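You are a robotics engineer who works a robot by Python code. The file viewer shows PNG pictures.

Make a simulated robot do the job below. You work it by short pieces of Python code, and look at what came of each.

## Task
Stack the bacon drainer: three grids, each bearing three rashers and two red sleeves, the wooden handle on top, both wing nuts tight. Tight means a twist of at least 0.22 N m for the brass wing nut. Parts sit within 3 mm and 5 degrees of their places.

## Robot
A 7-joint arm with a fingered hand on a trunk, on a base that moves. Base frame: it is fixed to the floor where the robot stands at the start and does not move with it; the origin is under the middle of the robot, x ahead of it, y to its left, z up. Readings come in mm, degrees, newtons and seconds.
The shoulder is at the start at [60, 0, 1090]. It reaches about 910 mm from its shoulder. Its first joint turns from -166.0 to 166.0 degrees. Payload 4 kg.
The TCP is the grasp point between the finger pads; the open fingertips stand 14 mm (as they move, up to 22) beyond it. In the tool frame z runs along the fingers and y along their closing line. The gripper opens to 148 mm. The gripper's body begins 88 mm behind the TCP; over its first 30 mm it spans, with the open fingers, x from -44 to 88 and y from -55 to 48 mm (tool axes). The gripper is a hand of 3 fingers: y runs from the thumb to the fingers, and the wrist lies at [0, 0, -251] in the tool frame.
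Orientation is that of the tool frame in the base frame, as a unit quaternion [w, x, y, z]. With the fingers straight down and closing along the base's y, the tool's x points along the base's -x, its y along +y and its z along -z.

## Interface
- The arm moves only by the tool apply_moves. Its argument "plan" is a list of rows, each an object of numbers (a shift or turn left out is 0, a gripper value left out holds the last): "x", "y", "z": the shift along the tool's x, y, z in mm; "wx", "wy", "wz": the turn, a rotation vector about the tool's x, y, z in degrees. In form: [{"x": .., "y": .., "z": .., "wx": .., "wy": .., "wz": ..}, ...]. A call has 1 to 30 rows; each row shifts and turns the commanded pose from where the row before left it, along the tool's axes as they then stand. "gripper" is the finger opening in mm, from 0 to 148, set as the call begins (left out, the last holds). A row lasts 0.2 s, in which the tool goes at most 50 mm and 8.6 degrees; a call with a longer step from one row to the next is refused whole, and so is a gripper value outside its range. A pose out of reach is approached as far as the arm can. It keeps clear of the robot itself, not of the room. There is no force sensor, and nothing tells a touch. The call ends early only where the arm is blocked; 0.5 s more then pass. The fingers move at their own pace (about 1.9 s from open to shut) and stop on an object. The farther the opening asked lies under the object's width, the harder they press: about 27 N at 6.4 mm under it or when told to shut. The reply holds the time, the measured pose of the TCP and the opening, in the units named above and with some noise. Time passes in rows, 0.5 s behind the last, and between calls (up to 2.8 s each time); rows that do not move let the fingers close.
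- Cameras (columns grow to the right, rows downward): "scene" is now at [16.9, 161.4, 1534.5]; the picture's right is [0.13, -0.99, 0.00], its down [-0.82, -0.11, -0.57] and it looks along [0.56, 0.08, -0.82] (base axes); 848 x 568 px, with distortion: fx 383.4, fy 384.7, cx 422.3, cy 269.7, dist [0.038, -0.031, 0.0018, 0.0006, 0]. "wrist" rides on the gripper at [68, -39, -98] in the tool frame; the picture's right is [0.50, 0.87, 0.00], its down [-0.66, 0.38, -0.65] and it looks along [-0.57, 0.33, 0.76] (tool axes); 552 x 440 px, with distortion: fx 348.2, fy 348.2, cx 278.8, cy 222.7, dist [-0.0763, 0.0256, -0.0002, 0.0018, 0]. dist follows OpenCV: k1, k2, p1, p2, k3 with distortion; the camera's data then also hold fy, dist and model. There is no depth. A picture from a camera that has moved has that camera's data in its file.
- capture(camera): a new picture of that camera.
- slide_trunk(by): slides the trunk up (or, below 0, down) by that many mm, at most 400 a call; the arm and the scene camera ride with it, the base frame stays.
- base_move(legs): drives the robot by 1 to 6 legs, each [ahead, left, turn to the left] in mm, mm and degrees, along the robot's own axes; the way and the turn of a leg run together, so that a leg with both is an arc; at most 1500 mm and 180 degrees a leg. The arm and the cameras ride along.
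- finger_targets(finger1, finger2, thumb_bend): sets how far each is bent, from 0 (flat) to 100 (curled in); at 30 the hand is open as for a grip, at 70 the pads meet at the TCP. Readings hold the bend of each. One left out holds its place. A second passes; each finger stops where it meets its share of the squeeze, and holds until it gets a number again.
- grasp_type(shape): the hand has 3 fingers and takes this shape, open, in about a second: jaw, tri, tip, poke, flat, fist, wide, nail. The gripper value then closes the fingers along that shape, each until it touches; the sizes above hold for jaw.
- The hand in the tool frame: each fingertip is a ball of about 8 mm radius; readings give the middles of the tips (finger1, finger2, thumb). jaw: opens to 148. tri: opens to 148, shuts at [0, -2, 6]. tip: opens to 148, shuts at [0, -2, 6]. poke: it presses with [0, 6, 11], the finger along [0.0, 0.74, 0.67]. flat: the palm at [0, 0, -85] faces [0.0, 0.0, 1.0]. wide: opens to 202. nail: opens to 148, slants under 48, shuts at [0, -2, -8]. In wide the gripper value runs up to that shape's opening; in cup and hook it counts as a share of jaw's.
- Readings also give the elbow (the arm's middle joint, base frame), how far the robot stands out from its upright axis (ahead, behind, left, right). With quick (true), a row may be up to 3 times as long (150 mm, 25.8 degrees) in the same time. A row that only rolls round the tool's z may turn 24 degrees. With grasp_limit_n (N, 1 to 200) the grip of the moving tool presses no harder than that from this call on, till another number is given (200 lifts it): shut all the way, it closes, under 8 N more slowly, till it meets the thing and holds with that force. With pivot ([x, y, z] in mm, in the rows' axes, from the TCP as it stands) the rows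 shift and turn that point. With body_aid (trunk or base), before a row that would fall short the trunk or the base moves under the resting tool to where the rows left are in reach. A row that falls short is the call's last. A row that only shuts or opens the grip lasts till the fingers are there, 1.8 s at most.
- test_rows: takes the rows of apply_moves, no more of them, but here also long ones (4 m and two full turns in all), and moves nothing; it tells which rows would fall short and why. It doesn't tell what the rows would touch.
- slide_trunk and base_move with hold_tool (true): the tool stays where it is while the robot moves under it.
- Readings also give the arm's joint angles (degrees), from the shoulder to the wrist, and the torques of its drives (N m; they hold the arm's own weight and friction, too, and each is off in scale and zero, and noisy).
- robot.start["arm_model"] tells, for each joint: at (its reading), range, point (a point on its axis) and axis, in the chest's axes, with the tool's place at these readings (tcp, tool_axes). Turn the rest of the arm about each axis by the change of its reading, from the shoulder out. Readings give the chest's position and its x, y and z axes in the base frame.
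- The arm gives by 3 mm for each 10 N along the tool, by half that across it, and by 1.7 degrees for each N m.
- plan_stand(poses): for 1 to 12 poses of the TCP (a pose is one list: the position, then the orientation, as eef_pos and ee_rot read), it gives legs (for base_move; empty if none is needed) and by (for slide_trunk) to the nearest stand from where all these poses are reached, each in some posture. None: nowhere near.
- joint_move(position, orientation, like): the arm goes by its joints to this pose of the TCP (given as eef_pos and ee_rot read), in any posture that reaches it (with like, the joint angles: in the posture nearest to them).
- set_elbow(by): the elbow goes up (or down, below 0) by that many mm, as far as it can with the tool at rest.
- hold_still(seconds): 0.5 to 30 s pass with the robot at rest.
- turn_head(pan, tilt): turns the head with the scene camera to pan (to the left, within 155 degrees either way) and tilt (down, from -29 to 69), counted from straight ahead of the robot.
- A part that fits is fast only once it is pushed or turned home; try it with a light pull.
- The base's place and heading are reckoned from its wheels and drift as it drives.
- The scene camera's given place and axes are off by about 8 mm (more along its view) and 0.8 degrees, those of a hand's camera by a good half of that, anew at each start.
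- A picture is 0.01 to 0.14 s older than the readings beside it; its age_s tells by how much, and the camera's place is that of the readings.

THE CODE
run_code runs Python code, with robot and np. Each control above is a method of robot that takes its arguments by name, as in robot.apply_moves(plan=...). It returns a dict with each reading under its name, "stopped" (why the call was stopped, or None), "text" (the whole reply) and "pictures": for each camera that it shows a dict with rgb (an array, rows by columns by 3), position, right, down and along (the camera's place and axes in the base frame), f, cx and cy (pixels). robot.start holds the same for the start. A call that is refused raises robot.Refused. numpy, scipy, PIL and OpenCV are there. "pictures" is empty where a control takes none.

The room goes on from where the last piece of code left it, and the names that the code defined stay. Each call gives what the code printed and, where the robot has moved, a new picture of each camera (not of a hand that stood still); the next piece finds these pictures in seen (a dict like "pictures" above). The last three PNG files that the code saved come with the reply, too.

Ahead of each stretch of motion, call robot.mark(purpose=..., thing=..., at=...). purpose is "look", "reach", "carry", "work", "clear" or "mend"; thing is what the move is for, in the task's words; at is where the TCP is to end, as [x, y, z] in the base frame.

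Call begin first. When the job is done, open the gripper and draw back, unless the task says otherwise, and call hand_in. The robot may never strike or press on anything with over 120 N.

Request:
begin()

```text
The code runs in /workdir/runs/start0.
t: 0.0
eef_pos: [287.3, -148.0, 1097.1]
ee_rot: [0.001, 0.0, 1.0, -0.001]
finger_gap: 147.6
shape: jaw
bend: [30.0, 30.0, 30.0]
fingertips: [[71.2, 41.0, 6.3], [-71.6, 40.8, 6.7], [0.1, -81.8, 6.2]]
joint angles: [17.7, -14.1, -12.8, 123.8, -3.3, 70.0, -119.0]
joint torques: [0.42, -4.2, 1.05, -7.07, -0.04, -0.03, -0.02]
elbow: [12.5, 6.1, 1423.7]
trunk travel left (down, up): [-525.0, 65.0]
robot x, y, heading: [0.7, 0.2, -0.0]
stands out: [371.0, 285.0, 337.0, 261.0]
chest position: [-0.4, -0.3, 1089.6]
chest axes: [[1.0, 0.0, 0.0], [0.0, 1.0, 0.0], [0.0, 0.0, 1.0]]
head pan, tilt: [7.6, 55.3]
at 0 s; pictures: scene, wrist
```

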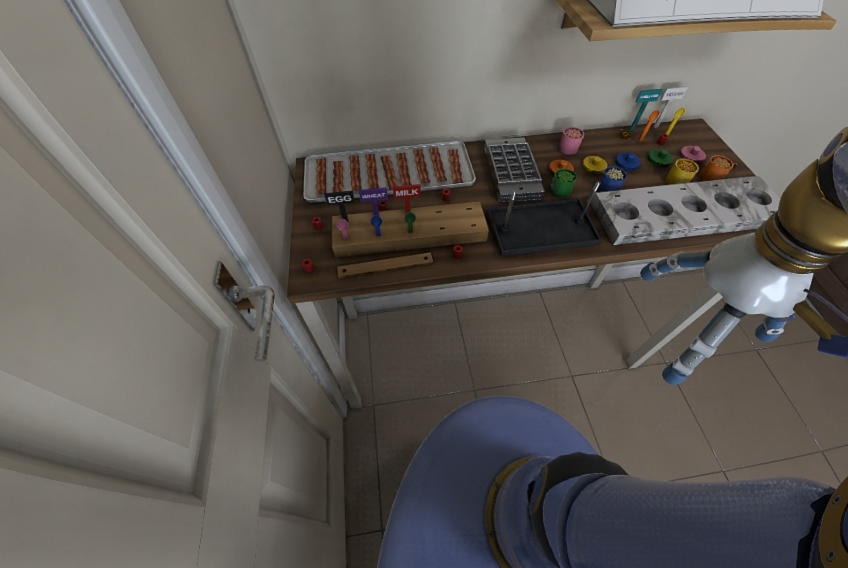

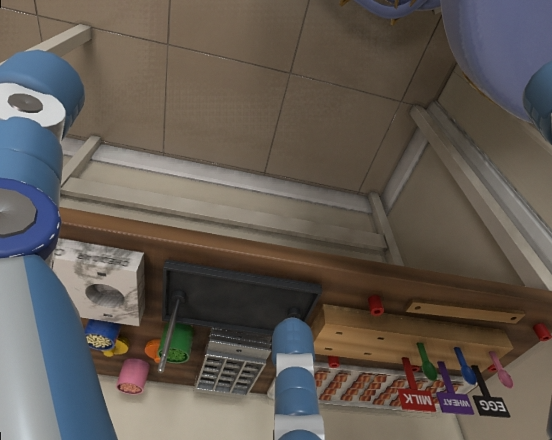

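```python
from PIL import Image
import cv2, json
print(robot.start.keys())
for k,v in robot.start.items():
    if k not in('pictures','text'): print(k,v)
P=robot.start['pictures']
for n,p in P.items():
    print(n,{k:v for k,v in p.items() if k!='rgb'})
def crop(p,x0,y0,x1,y1,s,name):
    im=Image.fromarray(p['rgb'] if isinstance(p,dict) else p).crop((x0,y0,x1,y1)).resize(((x1-x0)*s,(y1-y0)*s),Image.LANCZOS); im.save(name)
crop(P['scene'],280,120,560,310,5,'a.png')
crop(P['scene'],520,70,800,270,5,'b.png')
```

```text
dict_keys(['stopped', 'text', 't', 'eef_pos', 'ee_rot', 'finger_gap', 'shape', 'bend', 'fingertips', 'joint angles', 'joint torques', 'elbow', 'trunk travel left (down, up)', 'robot x, y, heading', 'stands out', 'chest position', 'chest axes', 'head pan, tilt', 'pictures', 'arm_model'])
stopped None
t 0.0
eef_pos [287.3, -148.0, 1097.1]
ee_rot [0.001, 0.0, 1.0, -0.001]
finger_gap 147.6
shape jaw
bend [30.0, 30.0, 30.0]
fingertips [[71.2, 41.0, 6.3], [-71.6, 40.8, 6.7], [0.1, -81.8, 6.2]]
joint angles [17.7, -14.1, -12.8, 123.8, -3.3, 70.0, -119.0]
joint torques [0.42, -4.2, 1.05, -7.07, -0.04, -0.03, -0.02]
elbow [12.5, 6.1, 1423.7]
trunk travel left (down, up) [-525.0, 65.0]
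robot x, y, heading [0.7, 0.2, -0.0]
stands out [371.0, 285.0, 337.0, 261.0]
chest position [-0.4, -0.3, 1089.6]
chest axes [[1.0, 0.0, 0.0], [0.0, 1.0, 0.0], [0.0, 0.0, 1.0]]
head pan, tilt [7.6, 55.3]
arm_model {'at': [17.75, -14.12, -12.75, 123.77, -3.29, 70.04, -119.01], 'range': [[-164.0, 164.0], [-84.0, 118.0], [-147.0, 147.0], [2.0, 147.0], [-164.0, 164.0], [-115.0, 115.0], [-172.0, 172.0]], 'point': [[60.0, 0.0, -161.7], [60.0, 0.0, 0.2], [36.6, 7.5, 98.1], [12.3, 6.8, 335.3], [107.2, -48.3, 334.3], [288.0, -148.5, 259.2], [288.0, -148.5, 189.2]], 'axis': [[0.0, 0.0, -1.0], [0.3048, 0.9524, 0.0], [-0.2323, 0.0743, 0.9698], [0.5012, 0.8637, 0.0539], [0.8221, -0.4557, -0.3413], [0.4848, 0.8746, -0.0001], [-0.0001, 0.0, -1.0]], 'slides': [False, False, False, False, False, False, False], 'tcp': [288.0, -148.5, 8.5], 'tool_axes': [[-1.0, -0.0002, 0.0001], [-0.0002, 1.0, 0.0], [-0.0001, 0.0, -1.0]]}
scene {'position': array([  16.9,  161.4, 1534.5]), 'right': array([ 0.1326, -0.9912,  0.    ]), 'down': array([-0.8152, -0.1091, -0.5688]), 'along': array([ 0.5638,  0.0754, -0.8225]), 'f': 383.4, 'cx': 422.3, 'cy': 269.7, 'fy': 384.7, 'dist': array([ 0.038 , -0.031 ,  0.0018,  0.0006,  0.    ]), 'model': 'radial', 'age_s': 0.039}
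wrist {'position': array([ 218.8, -188.2, 1195.8]), 'right': array([-5.002e-01,  8.659e-01, -1.000e-04]), 'down': array([0.6557, 0.3788, 0.6531]), 'along': array([ 0.5656,  0.3265, -0.7573]), 'f': 348.2, 'cx': 278.8, 'cy': 222.7, 'fy': 348.2, 'dist': array([-0.0763,  0.0256, -0.0002,  0.0018,  0.    ]), 'model': 'radial', 'age_s': 0.047}
at 0 s; pictures: a.png, b.png
```

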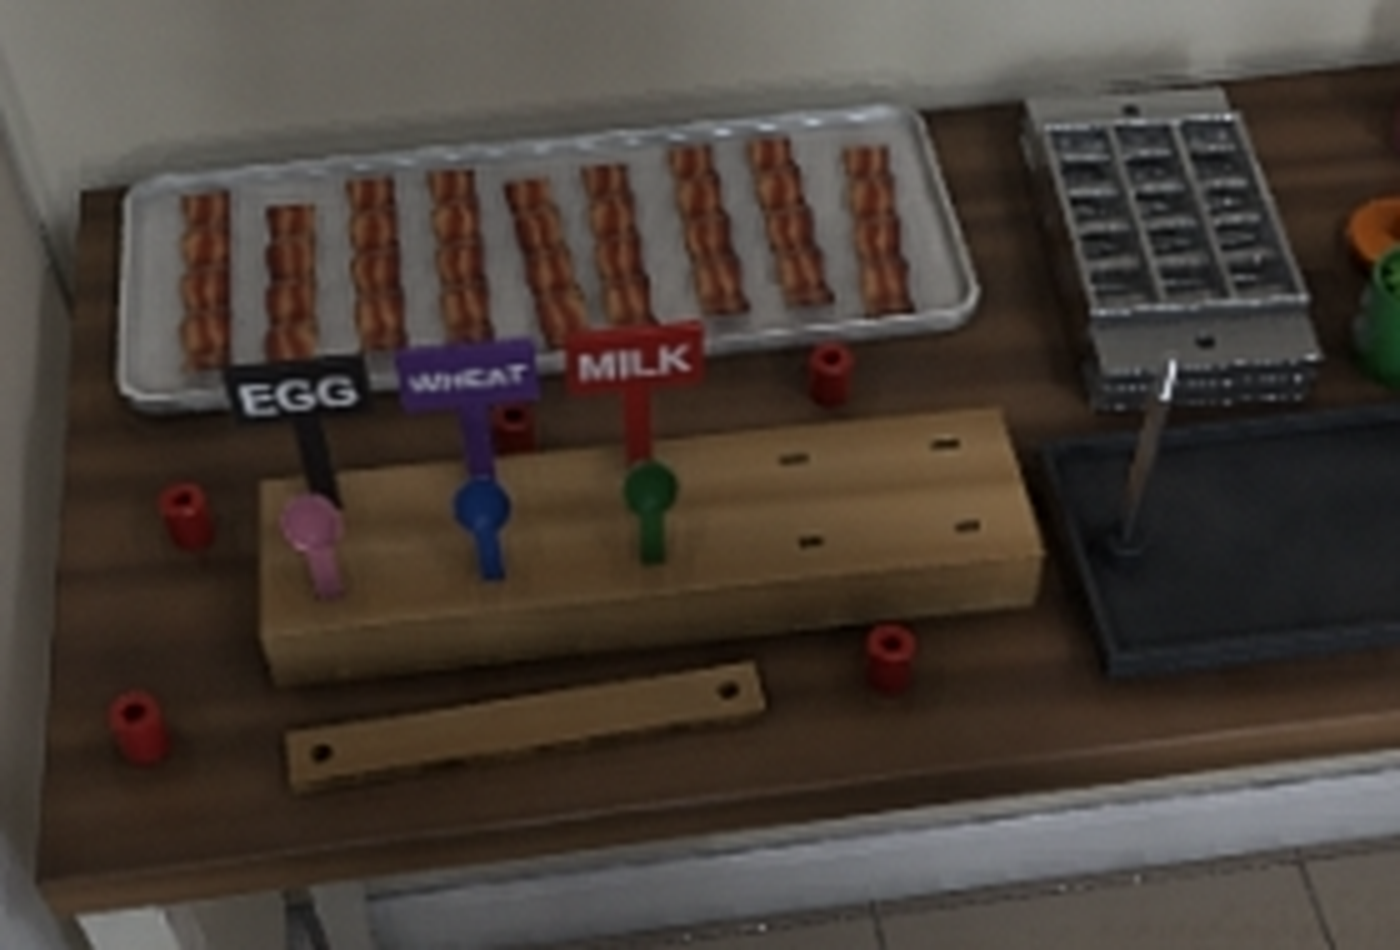

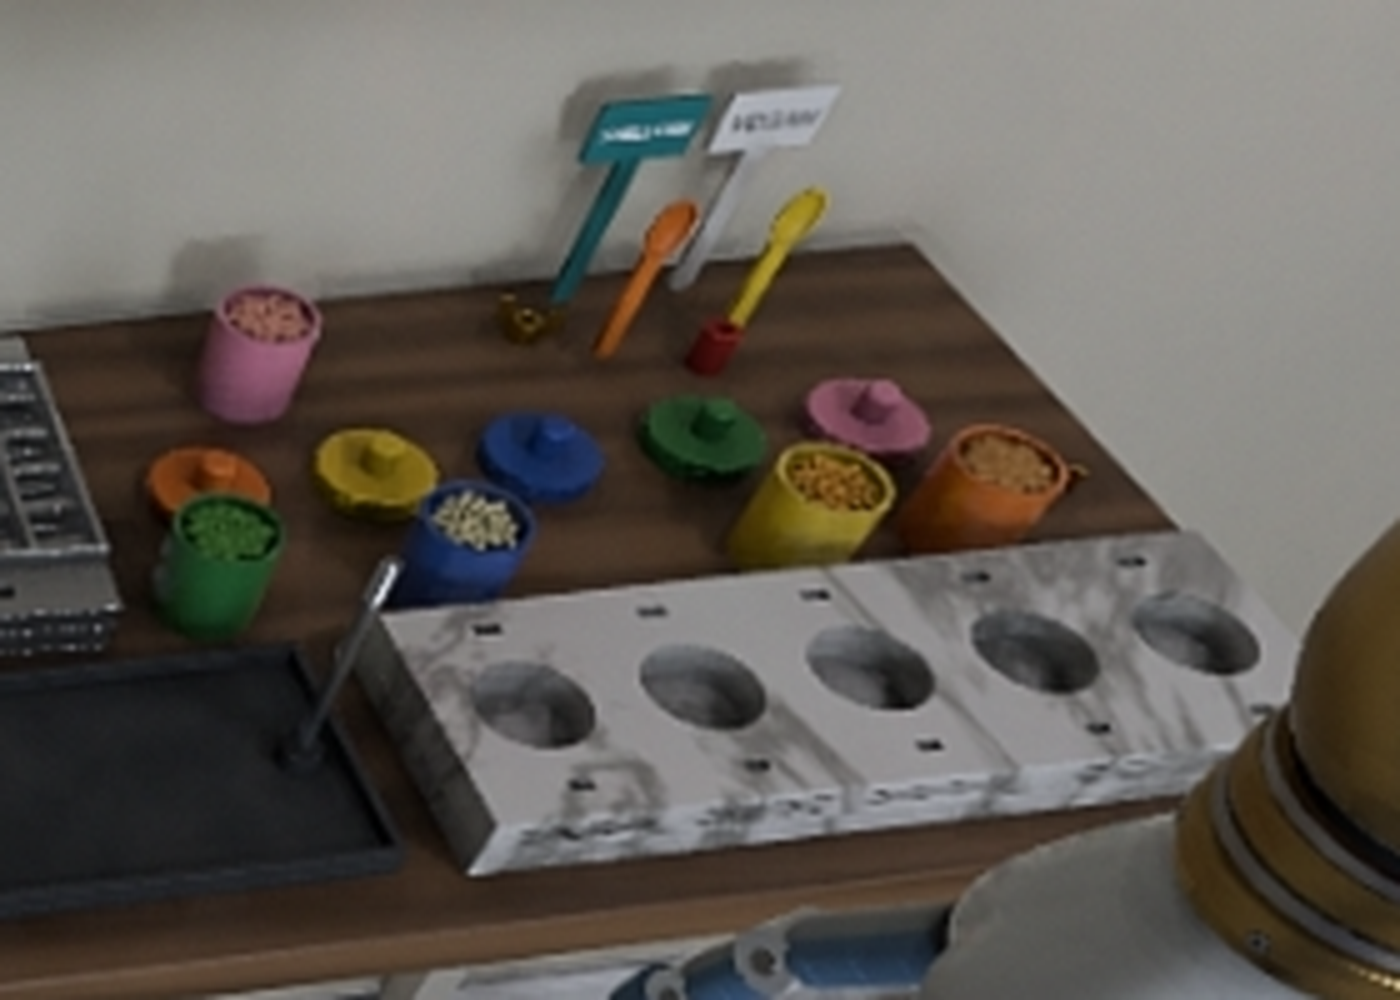

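```python
from scipy.spatial.transform import Rotation as Rot
np.set_printoptions(precision=1,suppress=True,linewidth=160)
def K(p): return np.array([[p['f'],0,p['cx']],[0,p.get('fy',p['f']),p['cy']],[0,0,1.]])
def Rc(p): return np.array([p['right'],p['down'],p['along']]).T
def ray(p,u,v):
    x=cv2.undistortPointsIter(np.array([[[u,v]]],float),K(p),np.array(p['dist'],float),None,None,(3,50,1e-9))[0,0]
    d=Rc(p)@np.array([x[0],x[1],1]); return np.array(p['position'],float),d/np.linalg.norm(d)
def onz(p,u,v,z):
    o,d=ray(p,u,v); return o+d*(z-o[2])/d[2]
def proj(p,X):
    X=np.atleast_2d(np.array(X,float)); c=(X-p['position'])@Rc(p)
    return cv2.projectPoints(c.reshape(-1,1,3),np.zeros(3),np.zeros(3),K(p),np.array(p['dist'],float))[0].reshape(-1,2)
def tri(obs):
    A=np.zeros((3,3));b=np.zeros(3);R=[]
    for p,u,v in obs:
        o,d=ray(p,u,v);M=np.eye(3)-np.outer(d,d);A+=M;b+=M@o;R.append((M,o))
    X=np.linalg.solve(A,b);return X,[round(float(np.linalg.norm(M@(X-o))),1) for M,o in R]
from PIL import ImageDraw
def cropg(p,x0,y0,x1,y1,s,name,step=10,pts=None,gain=1.0):
    a=p['rgb'] if isinstance(p,dict) else p
    if gain!=1: a=(255*(a/255.)**(1/gain)).astype(np.uint8)
    im=Image.fromarray(a).crop((x0,y0,x1,y1)).resize(((x1-x0)*s,(y1-y0)*s),Image.BICUBIC)
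    d=ImageDraw.Draw(im)
    if step:
        for x in range((x0//step+1)*step,x1,step):
            X=(x-x0+.5)*s; d.line([X,0,X,8],fill=(255,255,0)); d.text((X+2,8),str(x),fill=(255,255,0))
        for y in range((y0//step+1)*step,y1,step):
            Y=(y-y0+.5)*s; d.line([0,Y,8,Y],fill=(255,255,0)); d.text((10,Y-4),str(y),fill=(255,255,0))
    if pts is not None:
        for u,v in pts:
            X=(u-x0+.5)*s;Y=(v-y0+.5)*s; d.line([X-4,Y,X+4,Y],fill=(0,255,0)); d.line([X,Y-4,X,Y+4],fill=(0,255,0))
    im.save(name)
S0=P['scene'];W0=P['wrist']
cropg(W0,40,220,300,420,5,'a.png',20,gain=1.4)
cropg(W0,290,250,552,430,5,'b.png',20,gain=1.4)
```

```text
at 0 s; pictures: a.png, b.png
```

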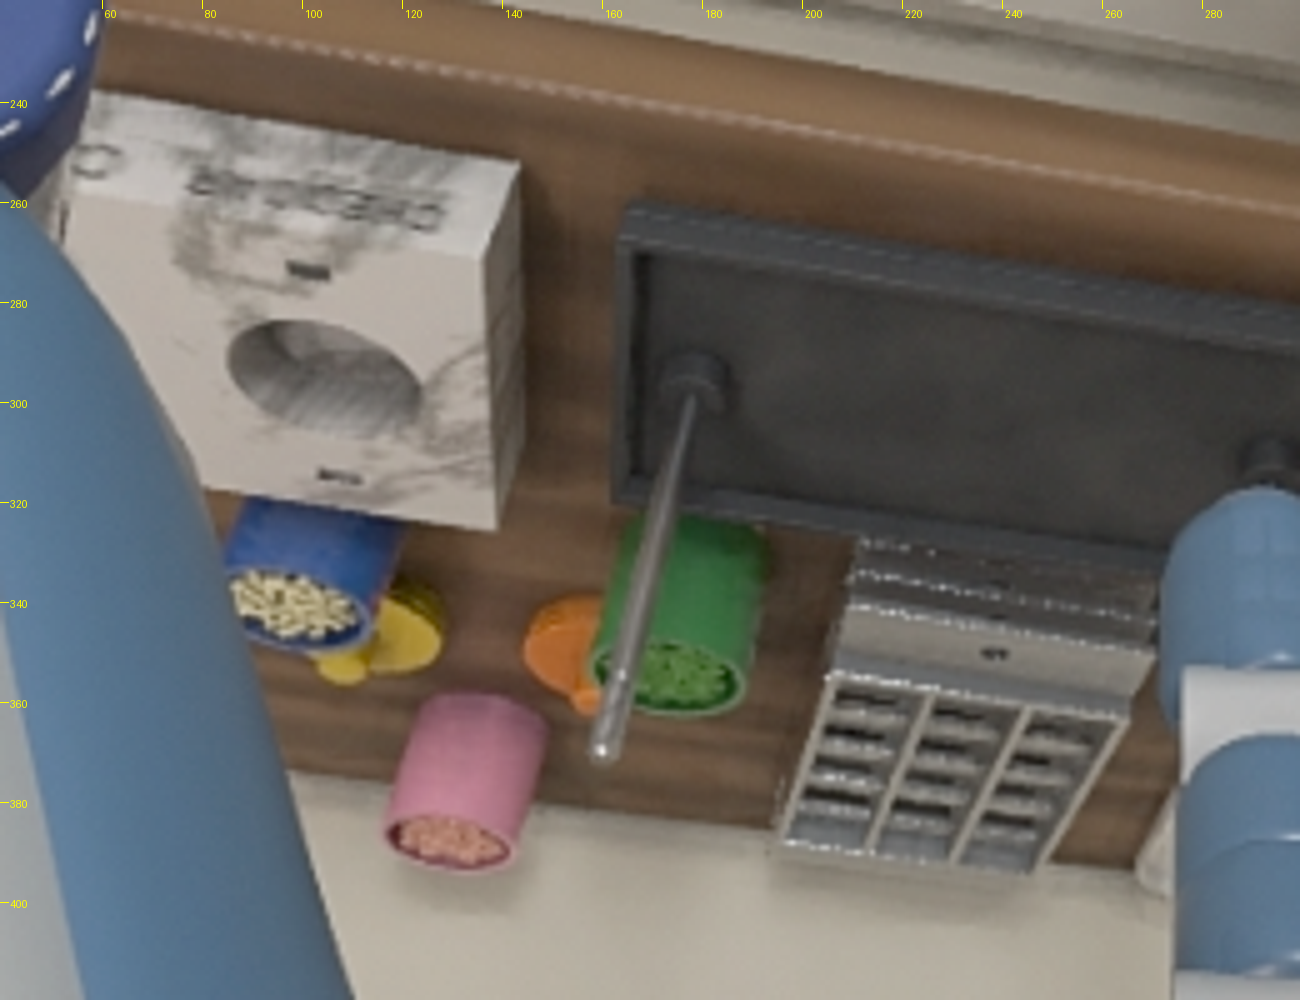

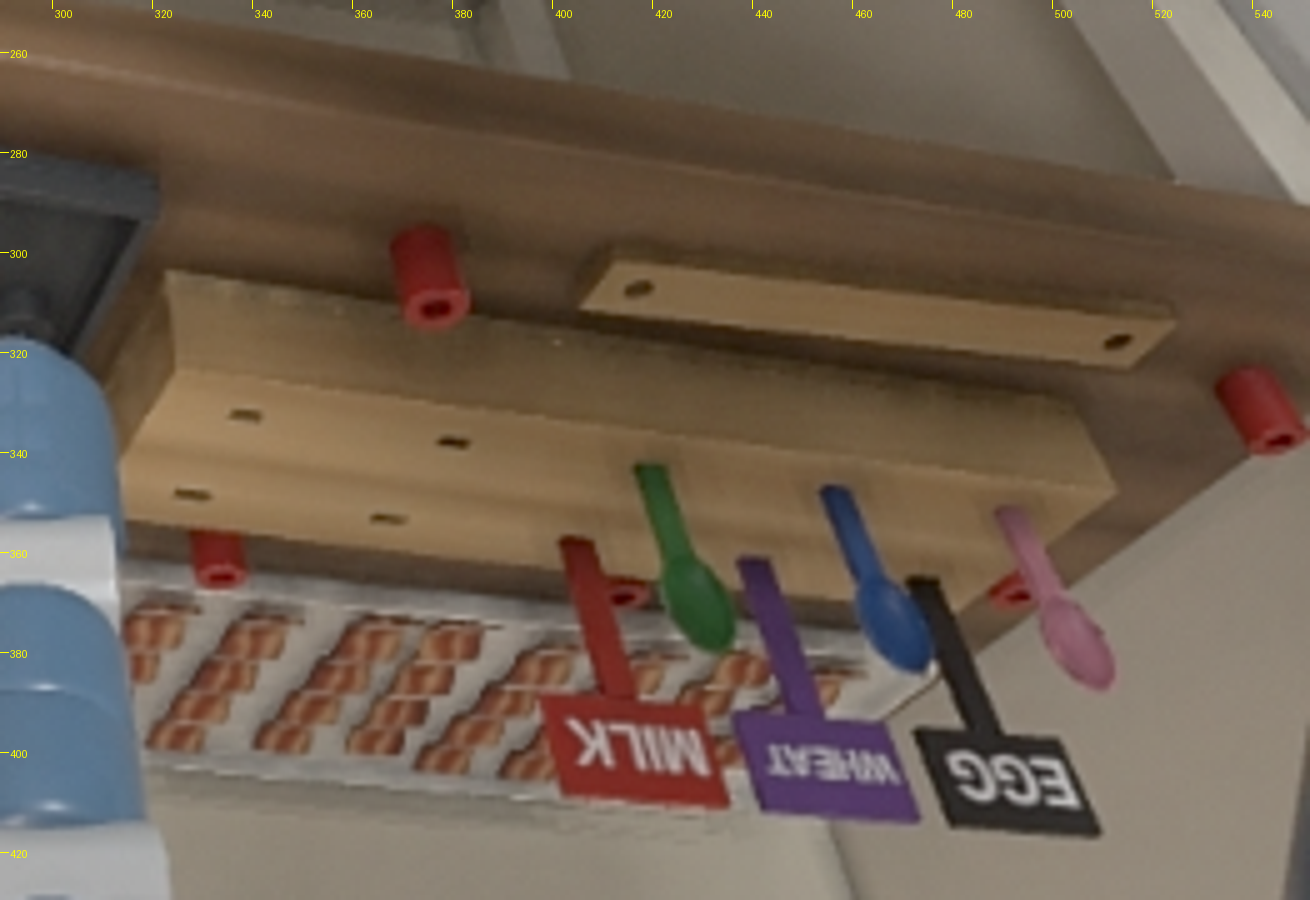

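```python
def s_a(x,y): return (280+x/5-.5,120+y/5-.5)
def s_b(x,y): return (520+x/5-.5,70+y/5-.5)
def w_a(x,y): return (40+x/5-.5,220+y/5-.5)
def w_b(x,y): return (290+x/5-.5,250+y/5-.5)
pairs={'handleR':(s_a(728,690),w_b(638,289)),'handleL':(s_a(321,752),w_b(1117,342)),
'sleeve1':(s_a(891,641),w_b(436,307)),'sleeve2':(s_a(134,711),w_b(1278,439)),'sleeve3':(s_a(830,358),w_b(222,575)),
'sleeve4':(s_a(513,414),w_b(622,595)),'sleeve5':(s_a(183,500),w_b(1015,594)),
'slot1':(s_a(967,526),w_b(245,414)),'slot2':(s_a(945,443),w_b(192,494)),
'postRtop':(s_b(390,565),w_a(604,750)),'postRfoot':(s_b(303,750),w_a(692,392)),'gridhole':(s_a(1205,342),w_a(994,654)),
'milkTL':(s_a(567,333),w_b(728,808)),'eggTL':(s_a(226,368),w_b(1100,836)),'marble':(s_b(383,616),w_a(497,528)),
'trayFR':(s_b(404,855),w_a(617,240)),'pink':(s_b(268,315),w_a(451,845)),'green':(s_b(229,527),w_a(670,680))}
for k,(a,b) in pairs.items(): print(k,*tri([(S0,*a),(W0,*b)]))
```

```text
handleR [498.  219.7 879.3] [0.0, 0.0]
handleL [442.4 382.6 880.1] [0.8, 0.8]
sleeve1 [521.1 153.5 894.5] [0.2, 0.2]
sleeve2 [441.6 458.1 895.5] [1.4, 1.4]
sleeve3 [685.8 195.6 894.6] [0.1, 0.1]
sleeve4 [629.  337.1 894.5] [0.9, 0.9]
sleeve5 [557.4 472.  894.8] [0.7, 0.7]
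slot1 [580.2 125.9 906. ] [0.6, 0.6]
slot2 [626.5 138.7 907. ] [0.2, 0.2]
postRtop [ 642.8 -109.7  997.7] [1.0, 1.0]
postRfoot [ 640.9 -111.   891.1] [1.3, 1.3]
gridhole [715.2  21.2 899.9] [1.1, 1.1]
milkTL [581.5 297.  993.4] [0.7, 0.7]
eggTL [543.1 427.1 993.8] [1.0, 1.0]
marble [ 707.2 -145.1  912. ] [0.4, 0.4]
trayFR [ 588.4 -149.2  889.4] [2.6, 2.6]
pink [ 907.3 -107.4  924.1] [0.7, 0.7]
green [745.1 -76.4 923.4] [0.6, 0.6]
at 0 s; pictures: none, as the robot has not moved
```

```python
def topview(p,z,xr,yr,s,name,step=50,gain=1.3,pts=None):
    # image up = +x, left = +y
    xs=np.arange(xr[1],xr[0],-1/s); ys=np.arange(yr[1],yr[0],-1/s)
    X,Y=np.meshgrid(xs,ys,indexing='ij'); Pn=np.stack([X,Y,np.full_like(X,z)],-1).reshape(-1,3)
    c=(Pn-p['position'])@Rc(p); x=c[:,0]/c[:,2];y=c[:,1]/c[:,2];r2=x*x+y*y
    k1,k2,p1,p2,k3=p['dist'];f=1+k1*r2+k2*r2*r2
    u=(x*f+2*p1*x*y+p2*(r2+2*x*x))*p['f']+p['cx'];v=(y*f+p1*(r2+2*y*y)+2*p2*x*y)*p.get('fy',p['f'])+p['cy']
    bad=(c[:,2]<=0)|(r2>2.5);u[bad]=-10
    a=cv2.remap(p['rgb'],u.reshape(X.shape).astype(np.float32),v.reshape(X.shape).astype(np.float32),cv2.INTER_CUBIC)
    a=(255*(a/255.)**(1/gain)).astype(np.uint8)
    im=Image.fromarray(a);d=ImageDraw.Draw(im)
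    if step:
      for x in np.arange(np.ceil(xr[0]/step)*step,xr[1],step):
        Yp=(xr[1]-x)*s;d.line([0,Yp,10,Yp],fill=(255,255,0));d.text((12,Yp-5),str(int(x)),fill=(255,255,0))
        for y in np.arange(np.ceil(yr[0]/step)*step,yr[1],step):
            Xp=(yr[1]-y)*s; d.point([Xp,Yp],fill=(0,255,255)); d.point([Xp+1,Yp],fill=(0,255,255))
      for y in np.arange(np.ceil(yr[0]/step)*step,yr[1],step):
        Xp=(yr[1]-y)*s;d.line([Xp,0,Xp,10],fill=(255,255,0));d.text((Xp-8,12),str(int(y)),fill=(255,255,0))
    if pts is not None:
        for q in pts:
            Xp=(yr[1]-q[1])*s;Yp=(xr[1]-q[0])*s; d.line([Xp-4,Yp,Xp+4,Yp],fill=(0,255,0)); d.line([Xp,Yp-4,Xp,Yp+4],fill=(0,255,0))
    if name: im.save(name)
    return im
topview(S0,870,(300,1150),(-650,650),1.2,'a.png')
for n,(u,v) in {'FL':s_a(40,880),'BL':s_a(82,192),'BR':s_b(908,240),'Fmid':s_a(1400,715),'FR':s_b(1190,800),'R':s_b(1180,530)}.items(): print(n,onz(S0,u,v,870))
for n,(u,v) in {'shelf':(592,42),'shelfR':(831,28)}.items(): print(n,ray(S0,u,v))
```

```text
FL [374.6 482.1 870. ]
BL [781.  598.2 870. ]
BR [1102.7 -497.7  870. ]
Fmid [529.6 -64.1 870. ]
FR [ 682.  -508.6  870. ]
R [ 868.5 -567.2  870. ]
shelf (array([  16.9,  161.4, 1534.5]), array([ 0.9, -0.2, -0.4]))
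shelfR (array([  16.9,  161.4, 1534.5]), array([ 0.8, -0.6, -0.3]))
at 0 s; pictures: a.png
```

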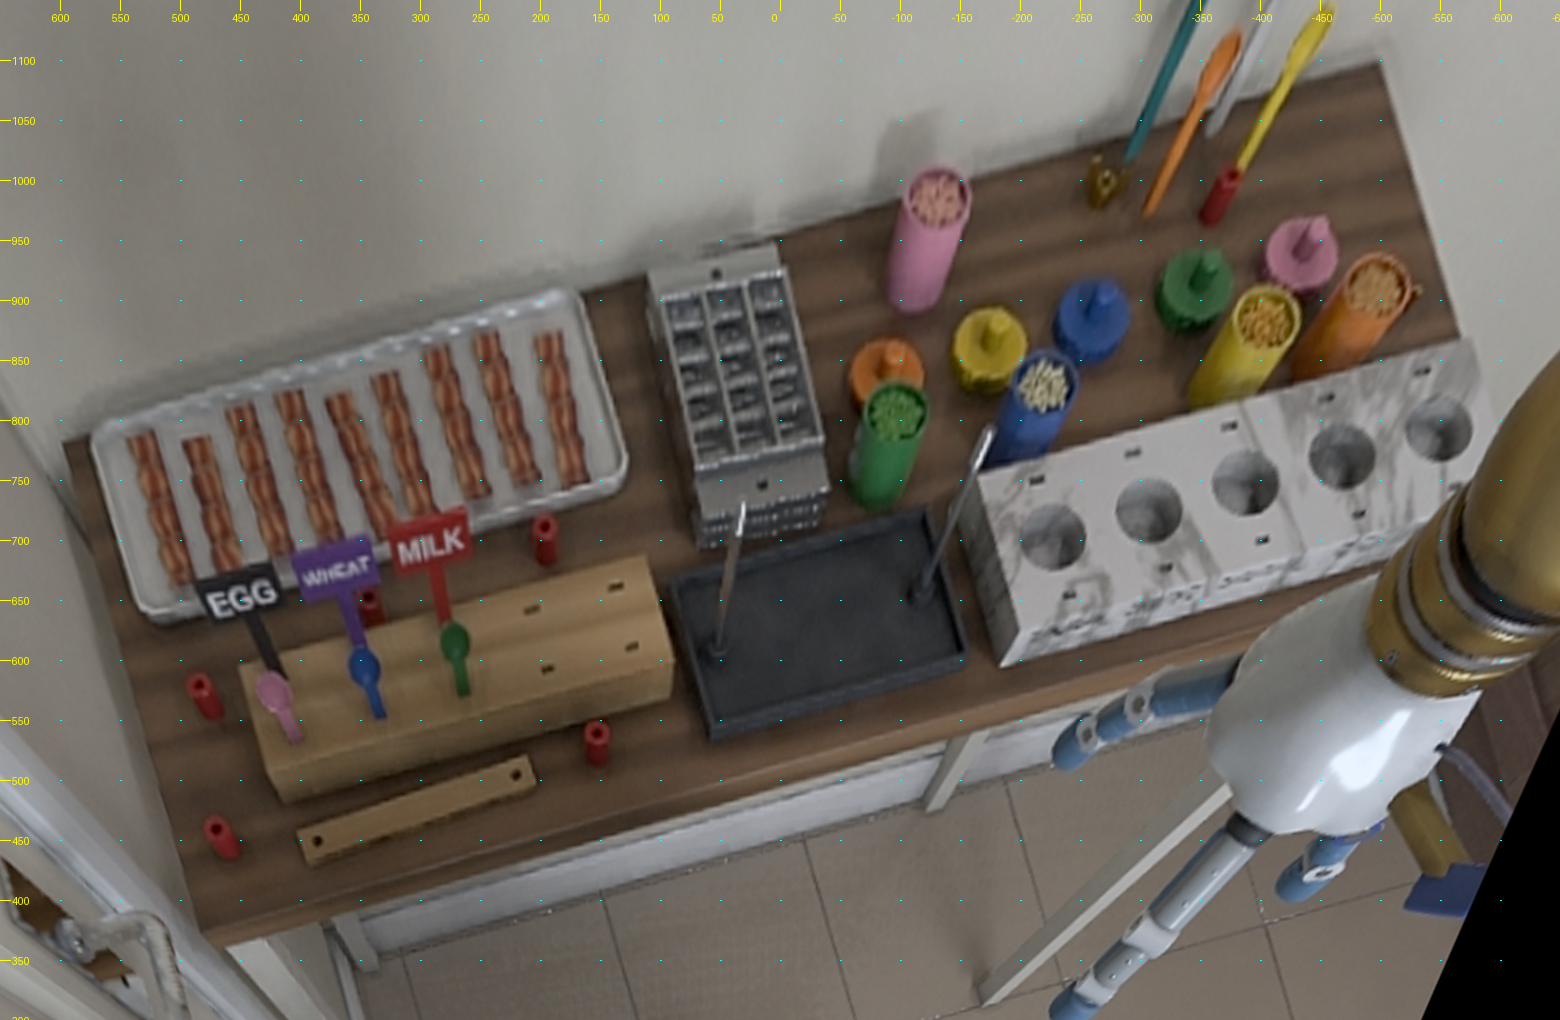

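```python
LOG=[]   # (tag, readings, pictures)
def keep(tag,r):
    LOG.append((tag,{k:v for k,v in r.items() if k not in('pictures','text')},r.get('pictures',{}))); return r
keep('start',robot.start)
robot.mark(purpose='look',thing='the shelf over the wing nuts',at=[287,-148,1097])
r=keep('head1',robot.turn_head(pan=-18,tilt=35))
print(r['text'])
S1=r['pictures']['scene']
print({k:v for k,v in S1.items() if k!='rgb'})
```

```text
t: 1.3
eef_pos: [287.3, -148.0, 1097.1]
ee_rot: [0.001, 0.0, 1.0, -0.001]
finger_gap: 147.6
shape: jaw
bend: [30.0, 30.0, 30.0]
fingertips: [[71.2, 41.0, 6.3], [-71.6, 40.8, 6.7], [0.1, -81.8, 6.2]]
joint angles: [17.7, -14.1, -12.7, 123.8, -3.3, 70.0, -119.0]
joint torques: [0.42, -4.21, 1.11, -7.11, -0.03, -0.04, -0.03]
elbow: [12.5, 6.1, 1423.7]
trunk travel left (down, up): [-525.0, 65.0]
robot x, y, heading: [0.7, 0.2, -0.0]
stands out: [371.0, 285.0, 316.0, 261.0]
chest position: [-0.4, -0.3, 1089.6]
chest axes: [[1.0, 0.0, 0.0], [0.0, 1.0, 0.0], [0.0, 0.0, 1.0]]
head pan, tilt: [-17.9, 35.1]
Traceback (most recent call last):
  File "code5", line 9, in <module>
    S1=r['pictures']['scene']
       ~~~~~~~~~~~~~^^^^^^^^^
KeyError: 'scene'
at 1 s; pictures: scene, wrist
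```

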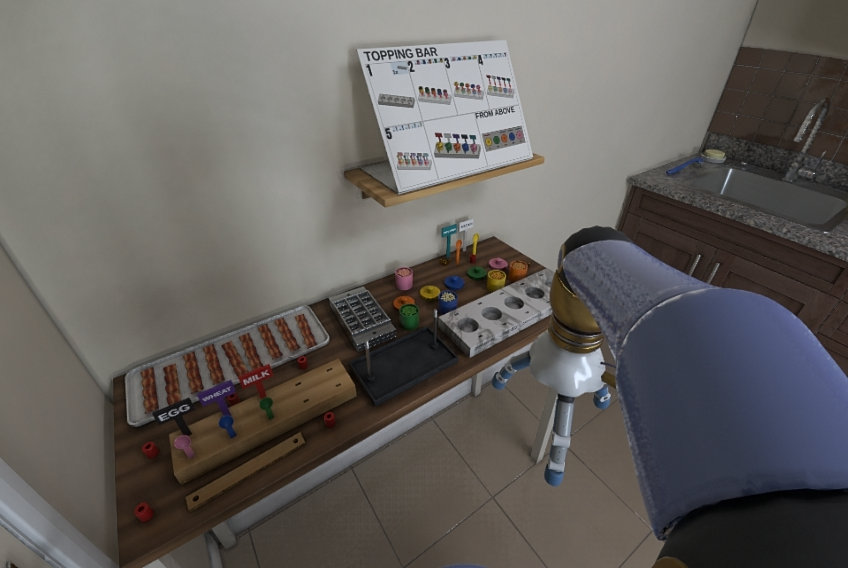

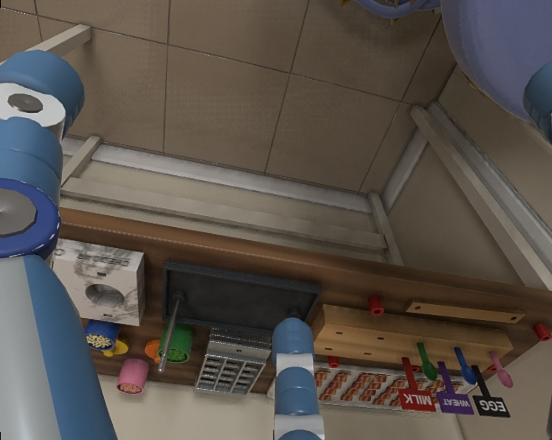

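```python
S1=seen['scene']; LOG[-1][2].update(seen)
print({k:v for k,v in S1.items() if k!='rgb'})
cropg(S1,330,130,570,330,6,'a.png',20,gain=1.3)
cropg(S0,540,0,848,70,5,'b.png',20,gain=1.3)
```

```text
{'position': array([  31.8,  121.3, 1565.6]), 'right': array([-0.3, -1. ,  0. ]), 'down': array([-0.5,  0.2, -0.8]), 'along': array([ 0.8, -0.3, -0.6]), 'f': 383.4, 'cx': 422.3, 'cy': 269.7, 'fy': 384.7, 'dist': array([ 0., -0.,  0.,  0.,  0.]), 'model': 'radial', 'age_s': 0.037}
at 1 s; pictures: a.png, b.png
```

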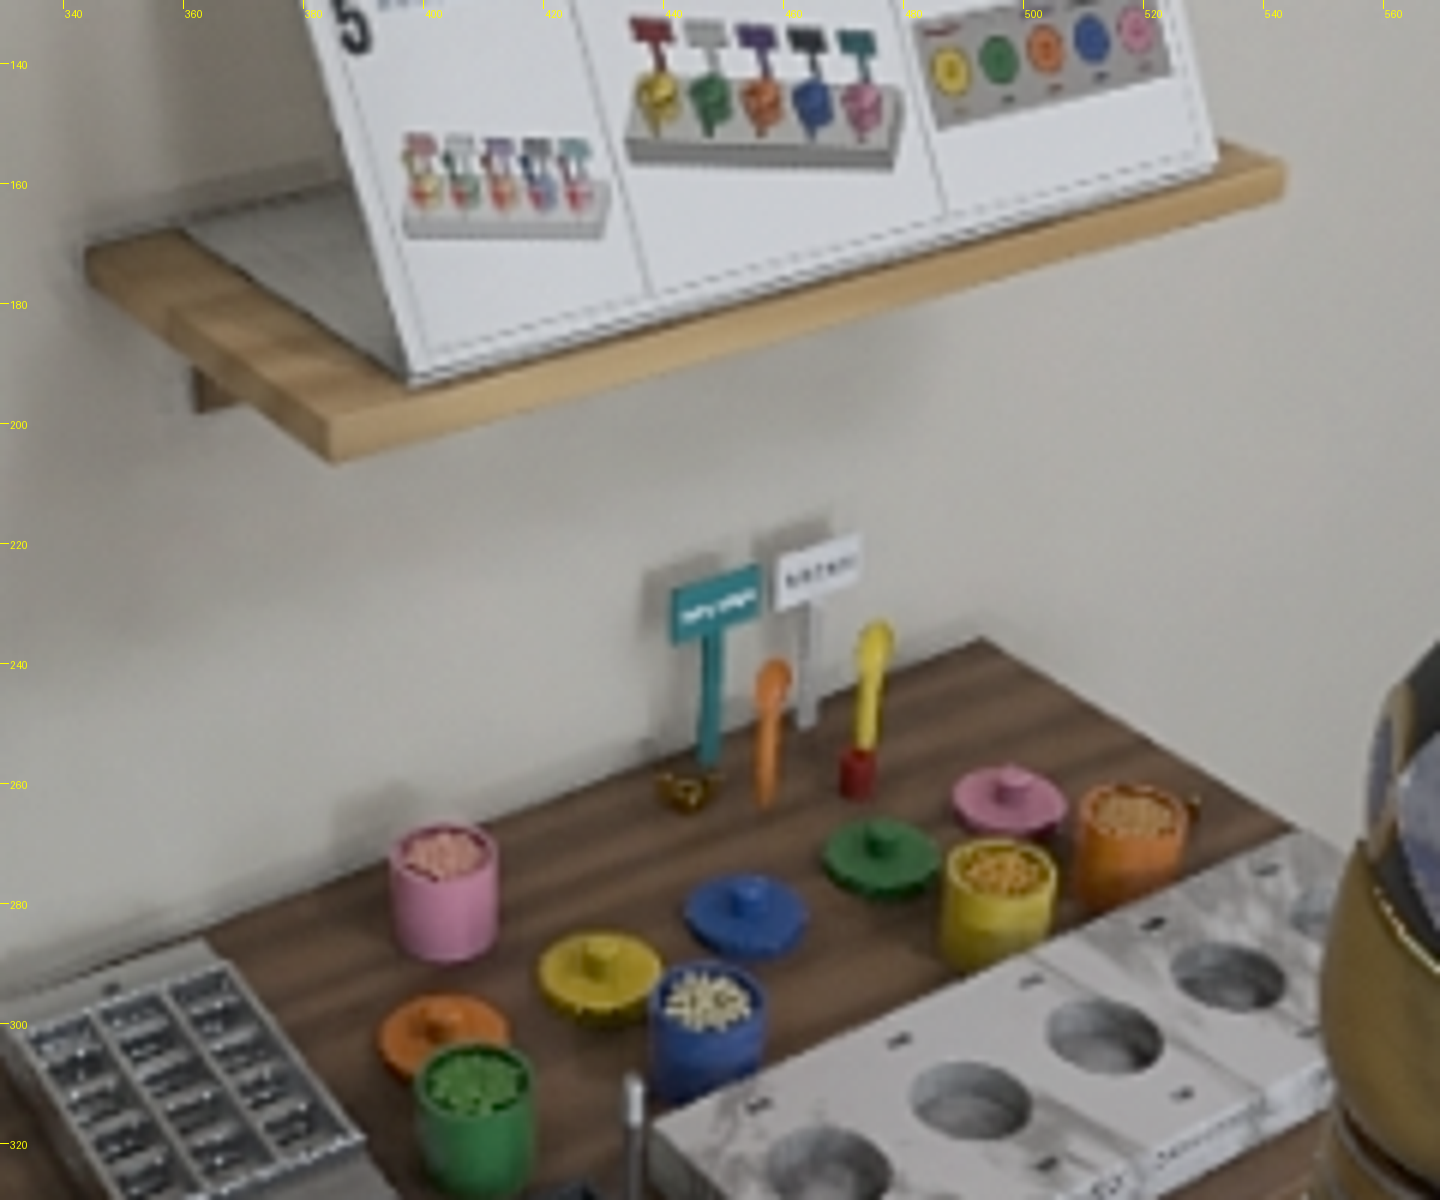

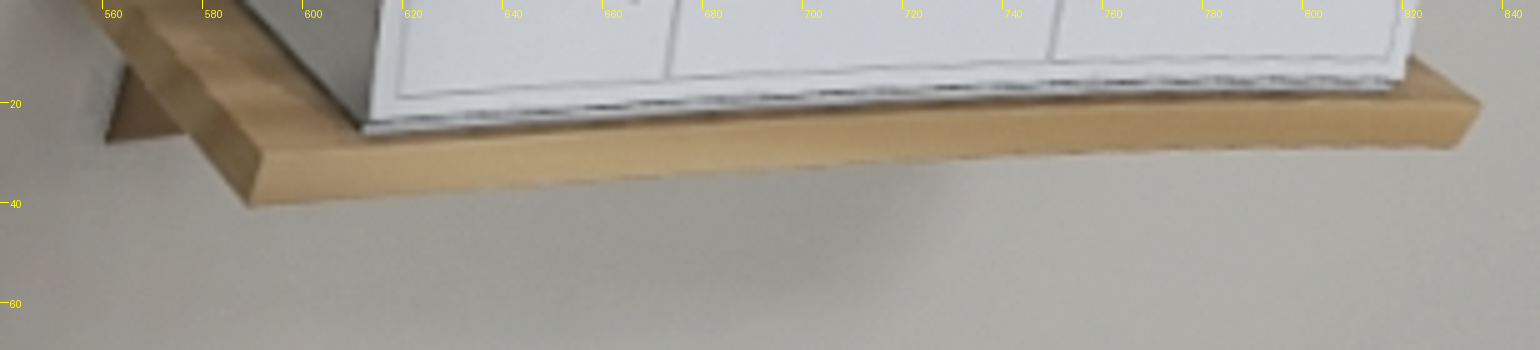

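```python
th=np.radians(16.0)
EB=np.array([np.cos(th),np.sin(th),0]);EA=np.array([np.sin(th),-np.cos(th),0]);O=np.array([374.6,482.1,0])
def toT(X): X=np.array(X,float)-O; return np.array([X@EA,X@EB,X[2]])
def frT(a,b,z): return O+a*EA+b*EB+np.array([0,0,z])
def s1(x,y): return (330+x/6-.5,130+y/6-.5)
def onb(p,u,v,b):
    o,d=ray(p,u,v); t=(b-toT(o)[1])/(d@EB); return o+t*d
print('BR',toT(onz(S1,*s1(983,637),870)), toT(onz(S0,*s_b(908,240),870)),toT(onz(S0,*s_a(82,192),870)))
for b in (425,440,460):
    X=onb(S1,*s1(86,250),b); print(b,'back-left top',toT(X))
    print('   front-left top',toT(onz(S1,*s1(328,418),X[2])),'front right',toT(onz(S1,*s1(1284,160),X[2])))
    Y=onz(S1,*s1(328,418),X[2]); print('   under',toT(onb(S1,*s1(334,463),toT(Y)[1])),'bracket',toT(onb(S1,*s1(197,412),b)))
print(toT(tri([(S1,*s1(328,418)),(S0,540+263/5,152/5)])[0]))
for n,(u,v,z) in {'nut1':(*s1(686,795),880),'sleeve6':(*s1(857,757),895),'nut2wing':(*s1(1195,800),890),'orangespoon':(*s1(765,805),870),'teal':(*s1(708,765),870),'white':(*s1(805,728),870),'yellowspoon':(*s1(866,750),870),'orangejar':(*s1(1132,812),924)}.items(): print(n,toT(onz(S1,u,v,z)))
for k,(a,b) in pairs.items(): print(k,toT(tri([(S0,*a),(W0,*b)])[0]))
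print('robot',toT([0,0,0]))
```

```text
BR [1137.3  427.   870. ] [1142.5  429.8  870. ] [  0.4 422.6 870. ]
425 back-left top [ 597.3  425.  1224.7]
   front-left top [ 600.3  231.1 1224.7] front right [1081.3  228.1 1224.7]
   under [ 601.6  231.1 1207.2] bracket [ 638.9  425.  1143.6]
440 back-left top [ 603.3  440.  1218.7]
   front-left top [ 606.4  242.7 1218.7] front right [1095.8  239.6 1218.7]
   under [ 607.7  242.7 1200.9] bracket [ 645.7  440.  1136.2]
460 back-left top [ 611.4  460.  1210.7]
   front-left top [ 614.6  258.1 1210.7] front right [1115.2  255.  1210.7]
   under [ 615.9  258.1 1192.5] bracket [ 654.7  460.  1126.3]
[ 605.2  238.5 1219.6]
nut1 [878.8 378.4 880. ]
sleeve6 [962.6 338.9 895. ]
nut2wing [1087.7  214.5  890. ]
orangespoon [917.5 358.7 870. ]
teal [915.7 407.2 870. ]
white [984.1 407.  870. ]
yellowspoon [997.9 370.2 870. ]
orangejar [1012.1  191.9  924. ]
handleR [286.2  46.3 879.3]
handleL [114.3  37.8 880.1]
sleeve1 [356.3  50.2 894.5]
sleeve2 [ 41.5  57.8 895.5]
sleeve3 [361.2 220.2 894.6]
sleeve4 [209.5 204.6 894.5]
sleeve5 [ 60.1 173.  894.8]
slot1 [399.1  99.5 906. ]
slot2 [399.6 147.4 907. ]
postRtop [642.8  94.7 997.7]
postRfoot [643.5  92.5 891.1]
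gridhole [536.9 200.3 899.9]
milkTL [235.  147.9 993.4]
eggTL [ 99.3 146.8 993.8]
marble [694.6 146.8 912. ]
trayFR [665.7  31.5 889.4]
pink [713.5 349.5 924.1]
green [639.  202.2 923.4]
robot [ 360.2 -493.     0. ]
at 1 s; pictures: none, as the robot has not moved
```

```python
np.set_printoptions(precision=2,suppress=True,linewidth=160)
cropg(S0,330,370,848,568,3,'a.png',20,gain=1.4)
cropg(W0,300,0,552,160,5,'b.png',20,gain=1.4)
so=[(380,560),(395,500),(420,445),(450,412),(490,396),(530,400),(570,420),(597,450)]
wo=[(440,5),(445,40),(462,72),(490,100),(525,116)]
for z in (250,400,600,800,900,1000):
    print(z,[tuple(onz(S0,*q,z)[:2].round().astype(int).tolist()) for q in so]); print('   ',[tuple(onz(W0,*q,z)[:2].round().astype(int).tolist()) for q in wo])
print('wheel',[onz(W0,400,18,z) for z in (0,50,100)])
```

```text
250 [(-41, 267), (97, 251), (249, 200), (358, 117), (426, -9), (431, -140), (386, -263), (309, -337)]
    [(139, 209), (189, 278), (221, 377), (233, 506), (210, 635)]
400 [(-35, 255), (88, 241), (222, 195), (318, 122), (378, 10), (383, -104), (343, -214), (275, -278)]
    [(152, 146), (193, 204), (221, 287), (231, 396), (212, 505)]
600 [(-25, 238), (75, 227), (186, 189), (265, 129), (315, 37), (318, -58), (285, -148), (229, -201)]
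    [(168, 62), (200, 105), (220, 168), (228, 249), (213, 330)]
800 [(-16, 222), (63, 213), (149, 183), (212, 136), (251, 64), (254, -11), (228, -81), (184, -123)]
    [(185, -22), (206, 7), (220, 48), (225, 102), (215, 156)]
900 [(-12, 214), (57, 206), (131, 180), (185, 139), (219, 77), (222, 13), (199, -48), (161, -85)]
    [(194, -64), (209, -43), (220, -12), (223, 29), (216, 69)]
1000 [(-7, 205), (50, 199), (113, 177), (159, 143), (187, 90), (189, 36), (171, -15), (138, -46)]
    [(202, -106), (213, -92), (219, -71), (222, -45), (217, -18)]
wheel [array([207.65, 233.76,   0.  ]), array([208.12, 216.12,  50.  ]), array([208.59, 198.47, 100.  ])]
at 1 s; pictures: a.png, b.png
```

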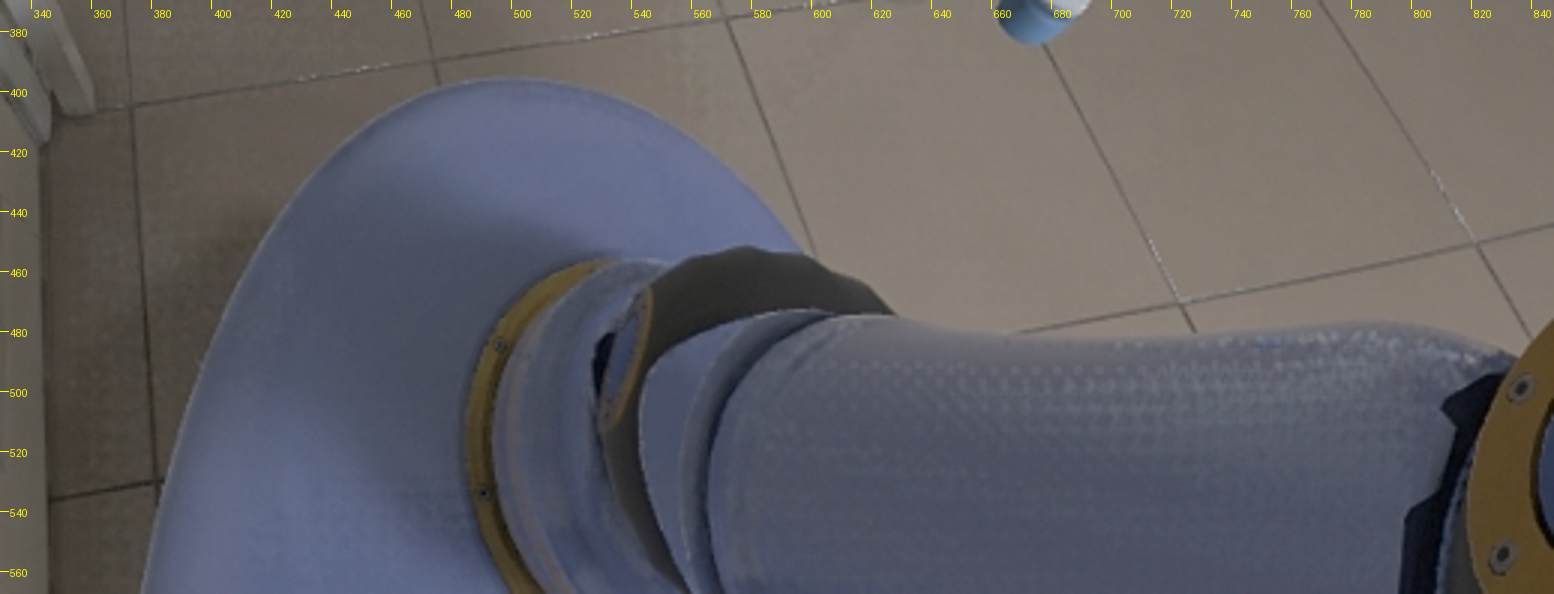

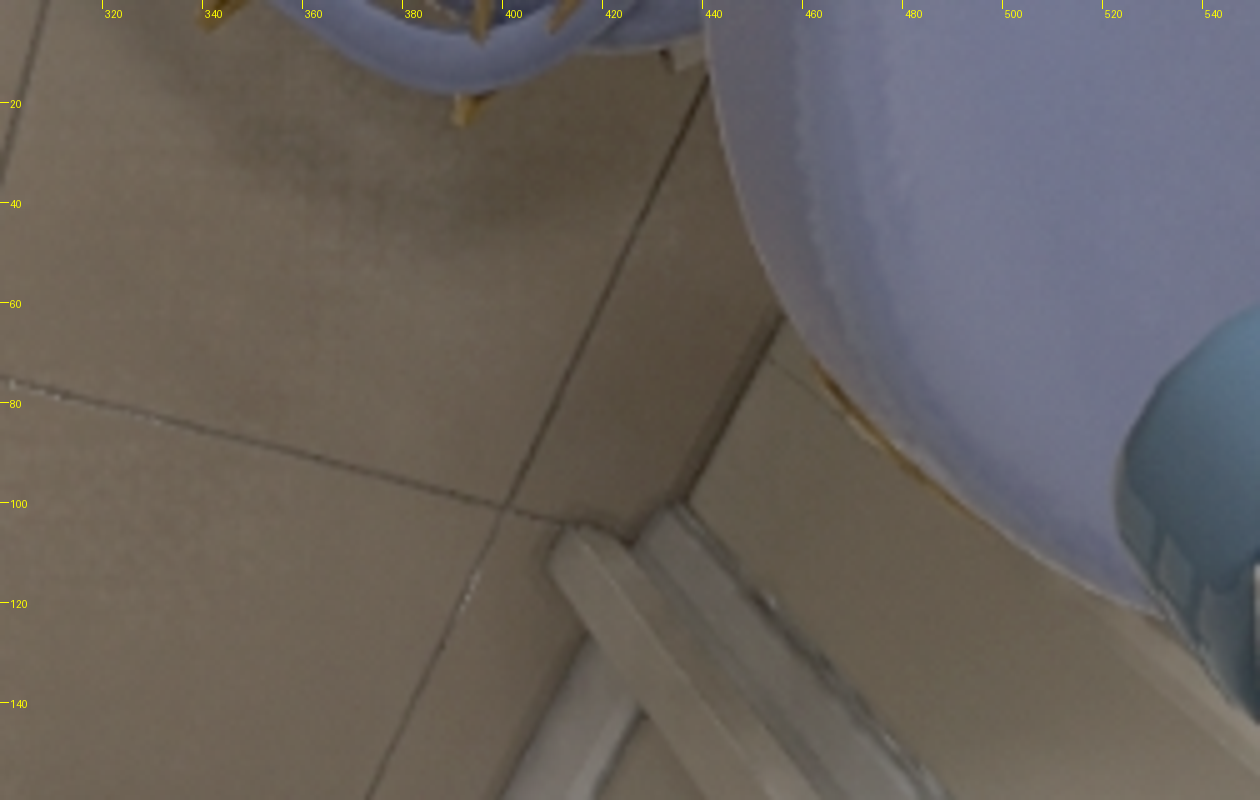

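```python
tgt=frT(400,-265,0)[:2]-np.array([0.7,0.2])
c,s=np.cos(np.radians(-8)),np.sin(np.radians(-8))
leg=[(c*tgt[0]-s*tgt[1])/0.9968,(s*tgt[0]+c*tgt[1])/0.9968,16.0]
print(leg)
robot.mark(purpose='reach',thing='the stack of grids',at=list(frT(548,22,1097)))
r=keep('base1',robot.base_move(legs=[[float(x) for x in leg]]))
print(r['text'])
r=keep('head2',robot.turn_head(pan=-15,tilt=52))
print(toT([*r['robot x, y, heading'][:2],0]))
```

```text
[np.float64(231.3171653517644), np.float64(-7.839826819272852), 16.0]
t: 3.3
eef_pos: [542.9, -43.3, 1097.8]
ee_rot: [-0.001, -0.137, 0.991, 0.0]
finger_gap: 147.6
shape: jaw
bend: [30.0, 30.0, 30.0]
fingertips: [[71.2, 41.0, 6.3], [-71.6, 40.8, 6.7], [0.1, -81.8, 6.2]]
joint angles: [17.7, -14.1, -12.7, 123.7, -3.3, 70.1, -119.0]
joint torques: [0.63, -4.92, 0.84, -6.88, 0.07, -0.05, -0.07]
elbow: [233.4, 31.8, 1426.4]
trunk travel left (down, up): [-525.0, 65.0]
robot x, y, heading: [226.1, 24.9, 15.6]
stands out: [371.0, 353.0, 315.0, 291.0]
chest position: [225.1, 21.8, 1091.1]
chest axes: [[0.9629, 0.2699, -0.0005], [-0.2699, 0.9629, 0.0001], [0.0005, 0.0, 1.0]]
head pan, tilt: [-17.9, 35.1]
[ 398.57 -269.08    0.  ]
at 5 s; pictures: scene, wrist
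```

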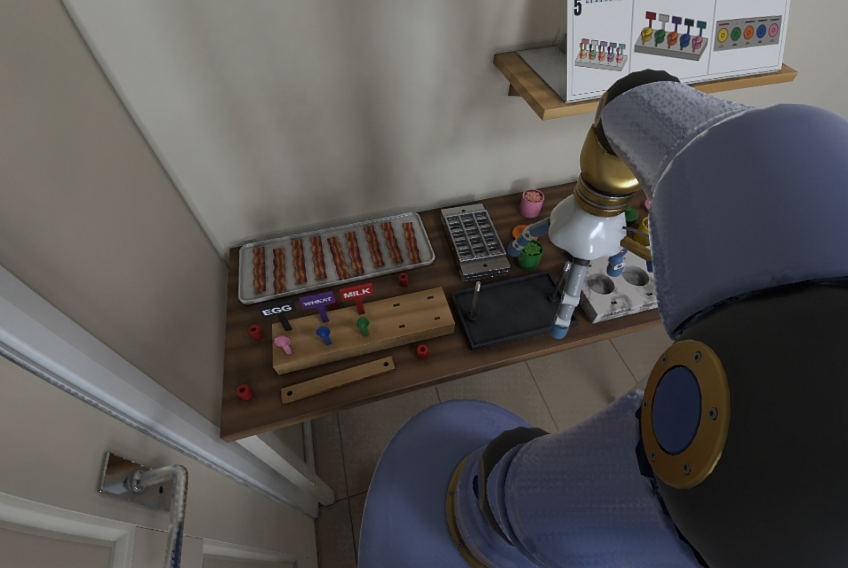

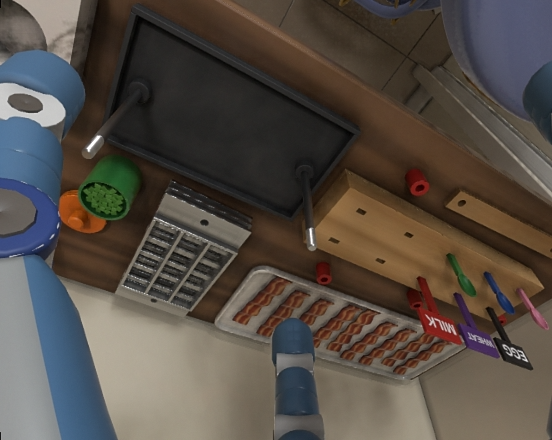

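```python
PICS={}
def snap(cam,tag,n=6):
    acc=None;ps=[]
    for i in range(n):
        r=robot.capture(camera=cam); p=r['pictures'][cam]; ps.append(p)
    p=dict(ps[-1]); p['rgb']=np.mean([q['rgb'].astype(np.float32) for q in ps],0).round().astype(np.uint8)
    for k in('position','right','down','along'): p[k]=np.mean([q[k] for q in ps],0)
    p['rd']={k:v for k,v in r.items() if k not in('pictures','text')}
    PICS[tag]=p; return p
r=robot.capture(camera='wrist'); print(r['text']); print(r.keys())
W2=snap('wrist','W2'); S2=snap('scene','S2')
print(W2['rd'].get('t'),S2['rd'].get('t'))
cropg(W2,100,165,270,330,8,'a.png',10,gain=1.3)
cropg(S2,425,190,585,360,8,'b.png',10,gain=1.3)
```

```text
taken
dict_keys(['stopped', 'text', 'taken', 'pictures'])
None None
at 5 s; pictures: a.png, b.png
```

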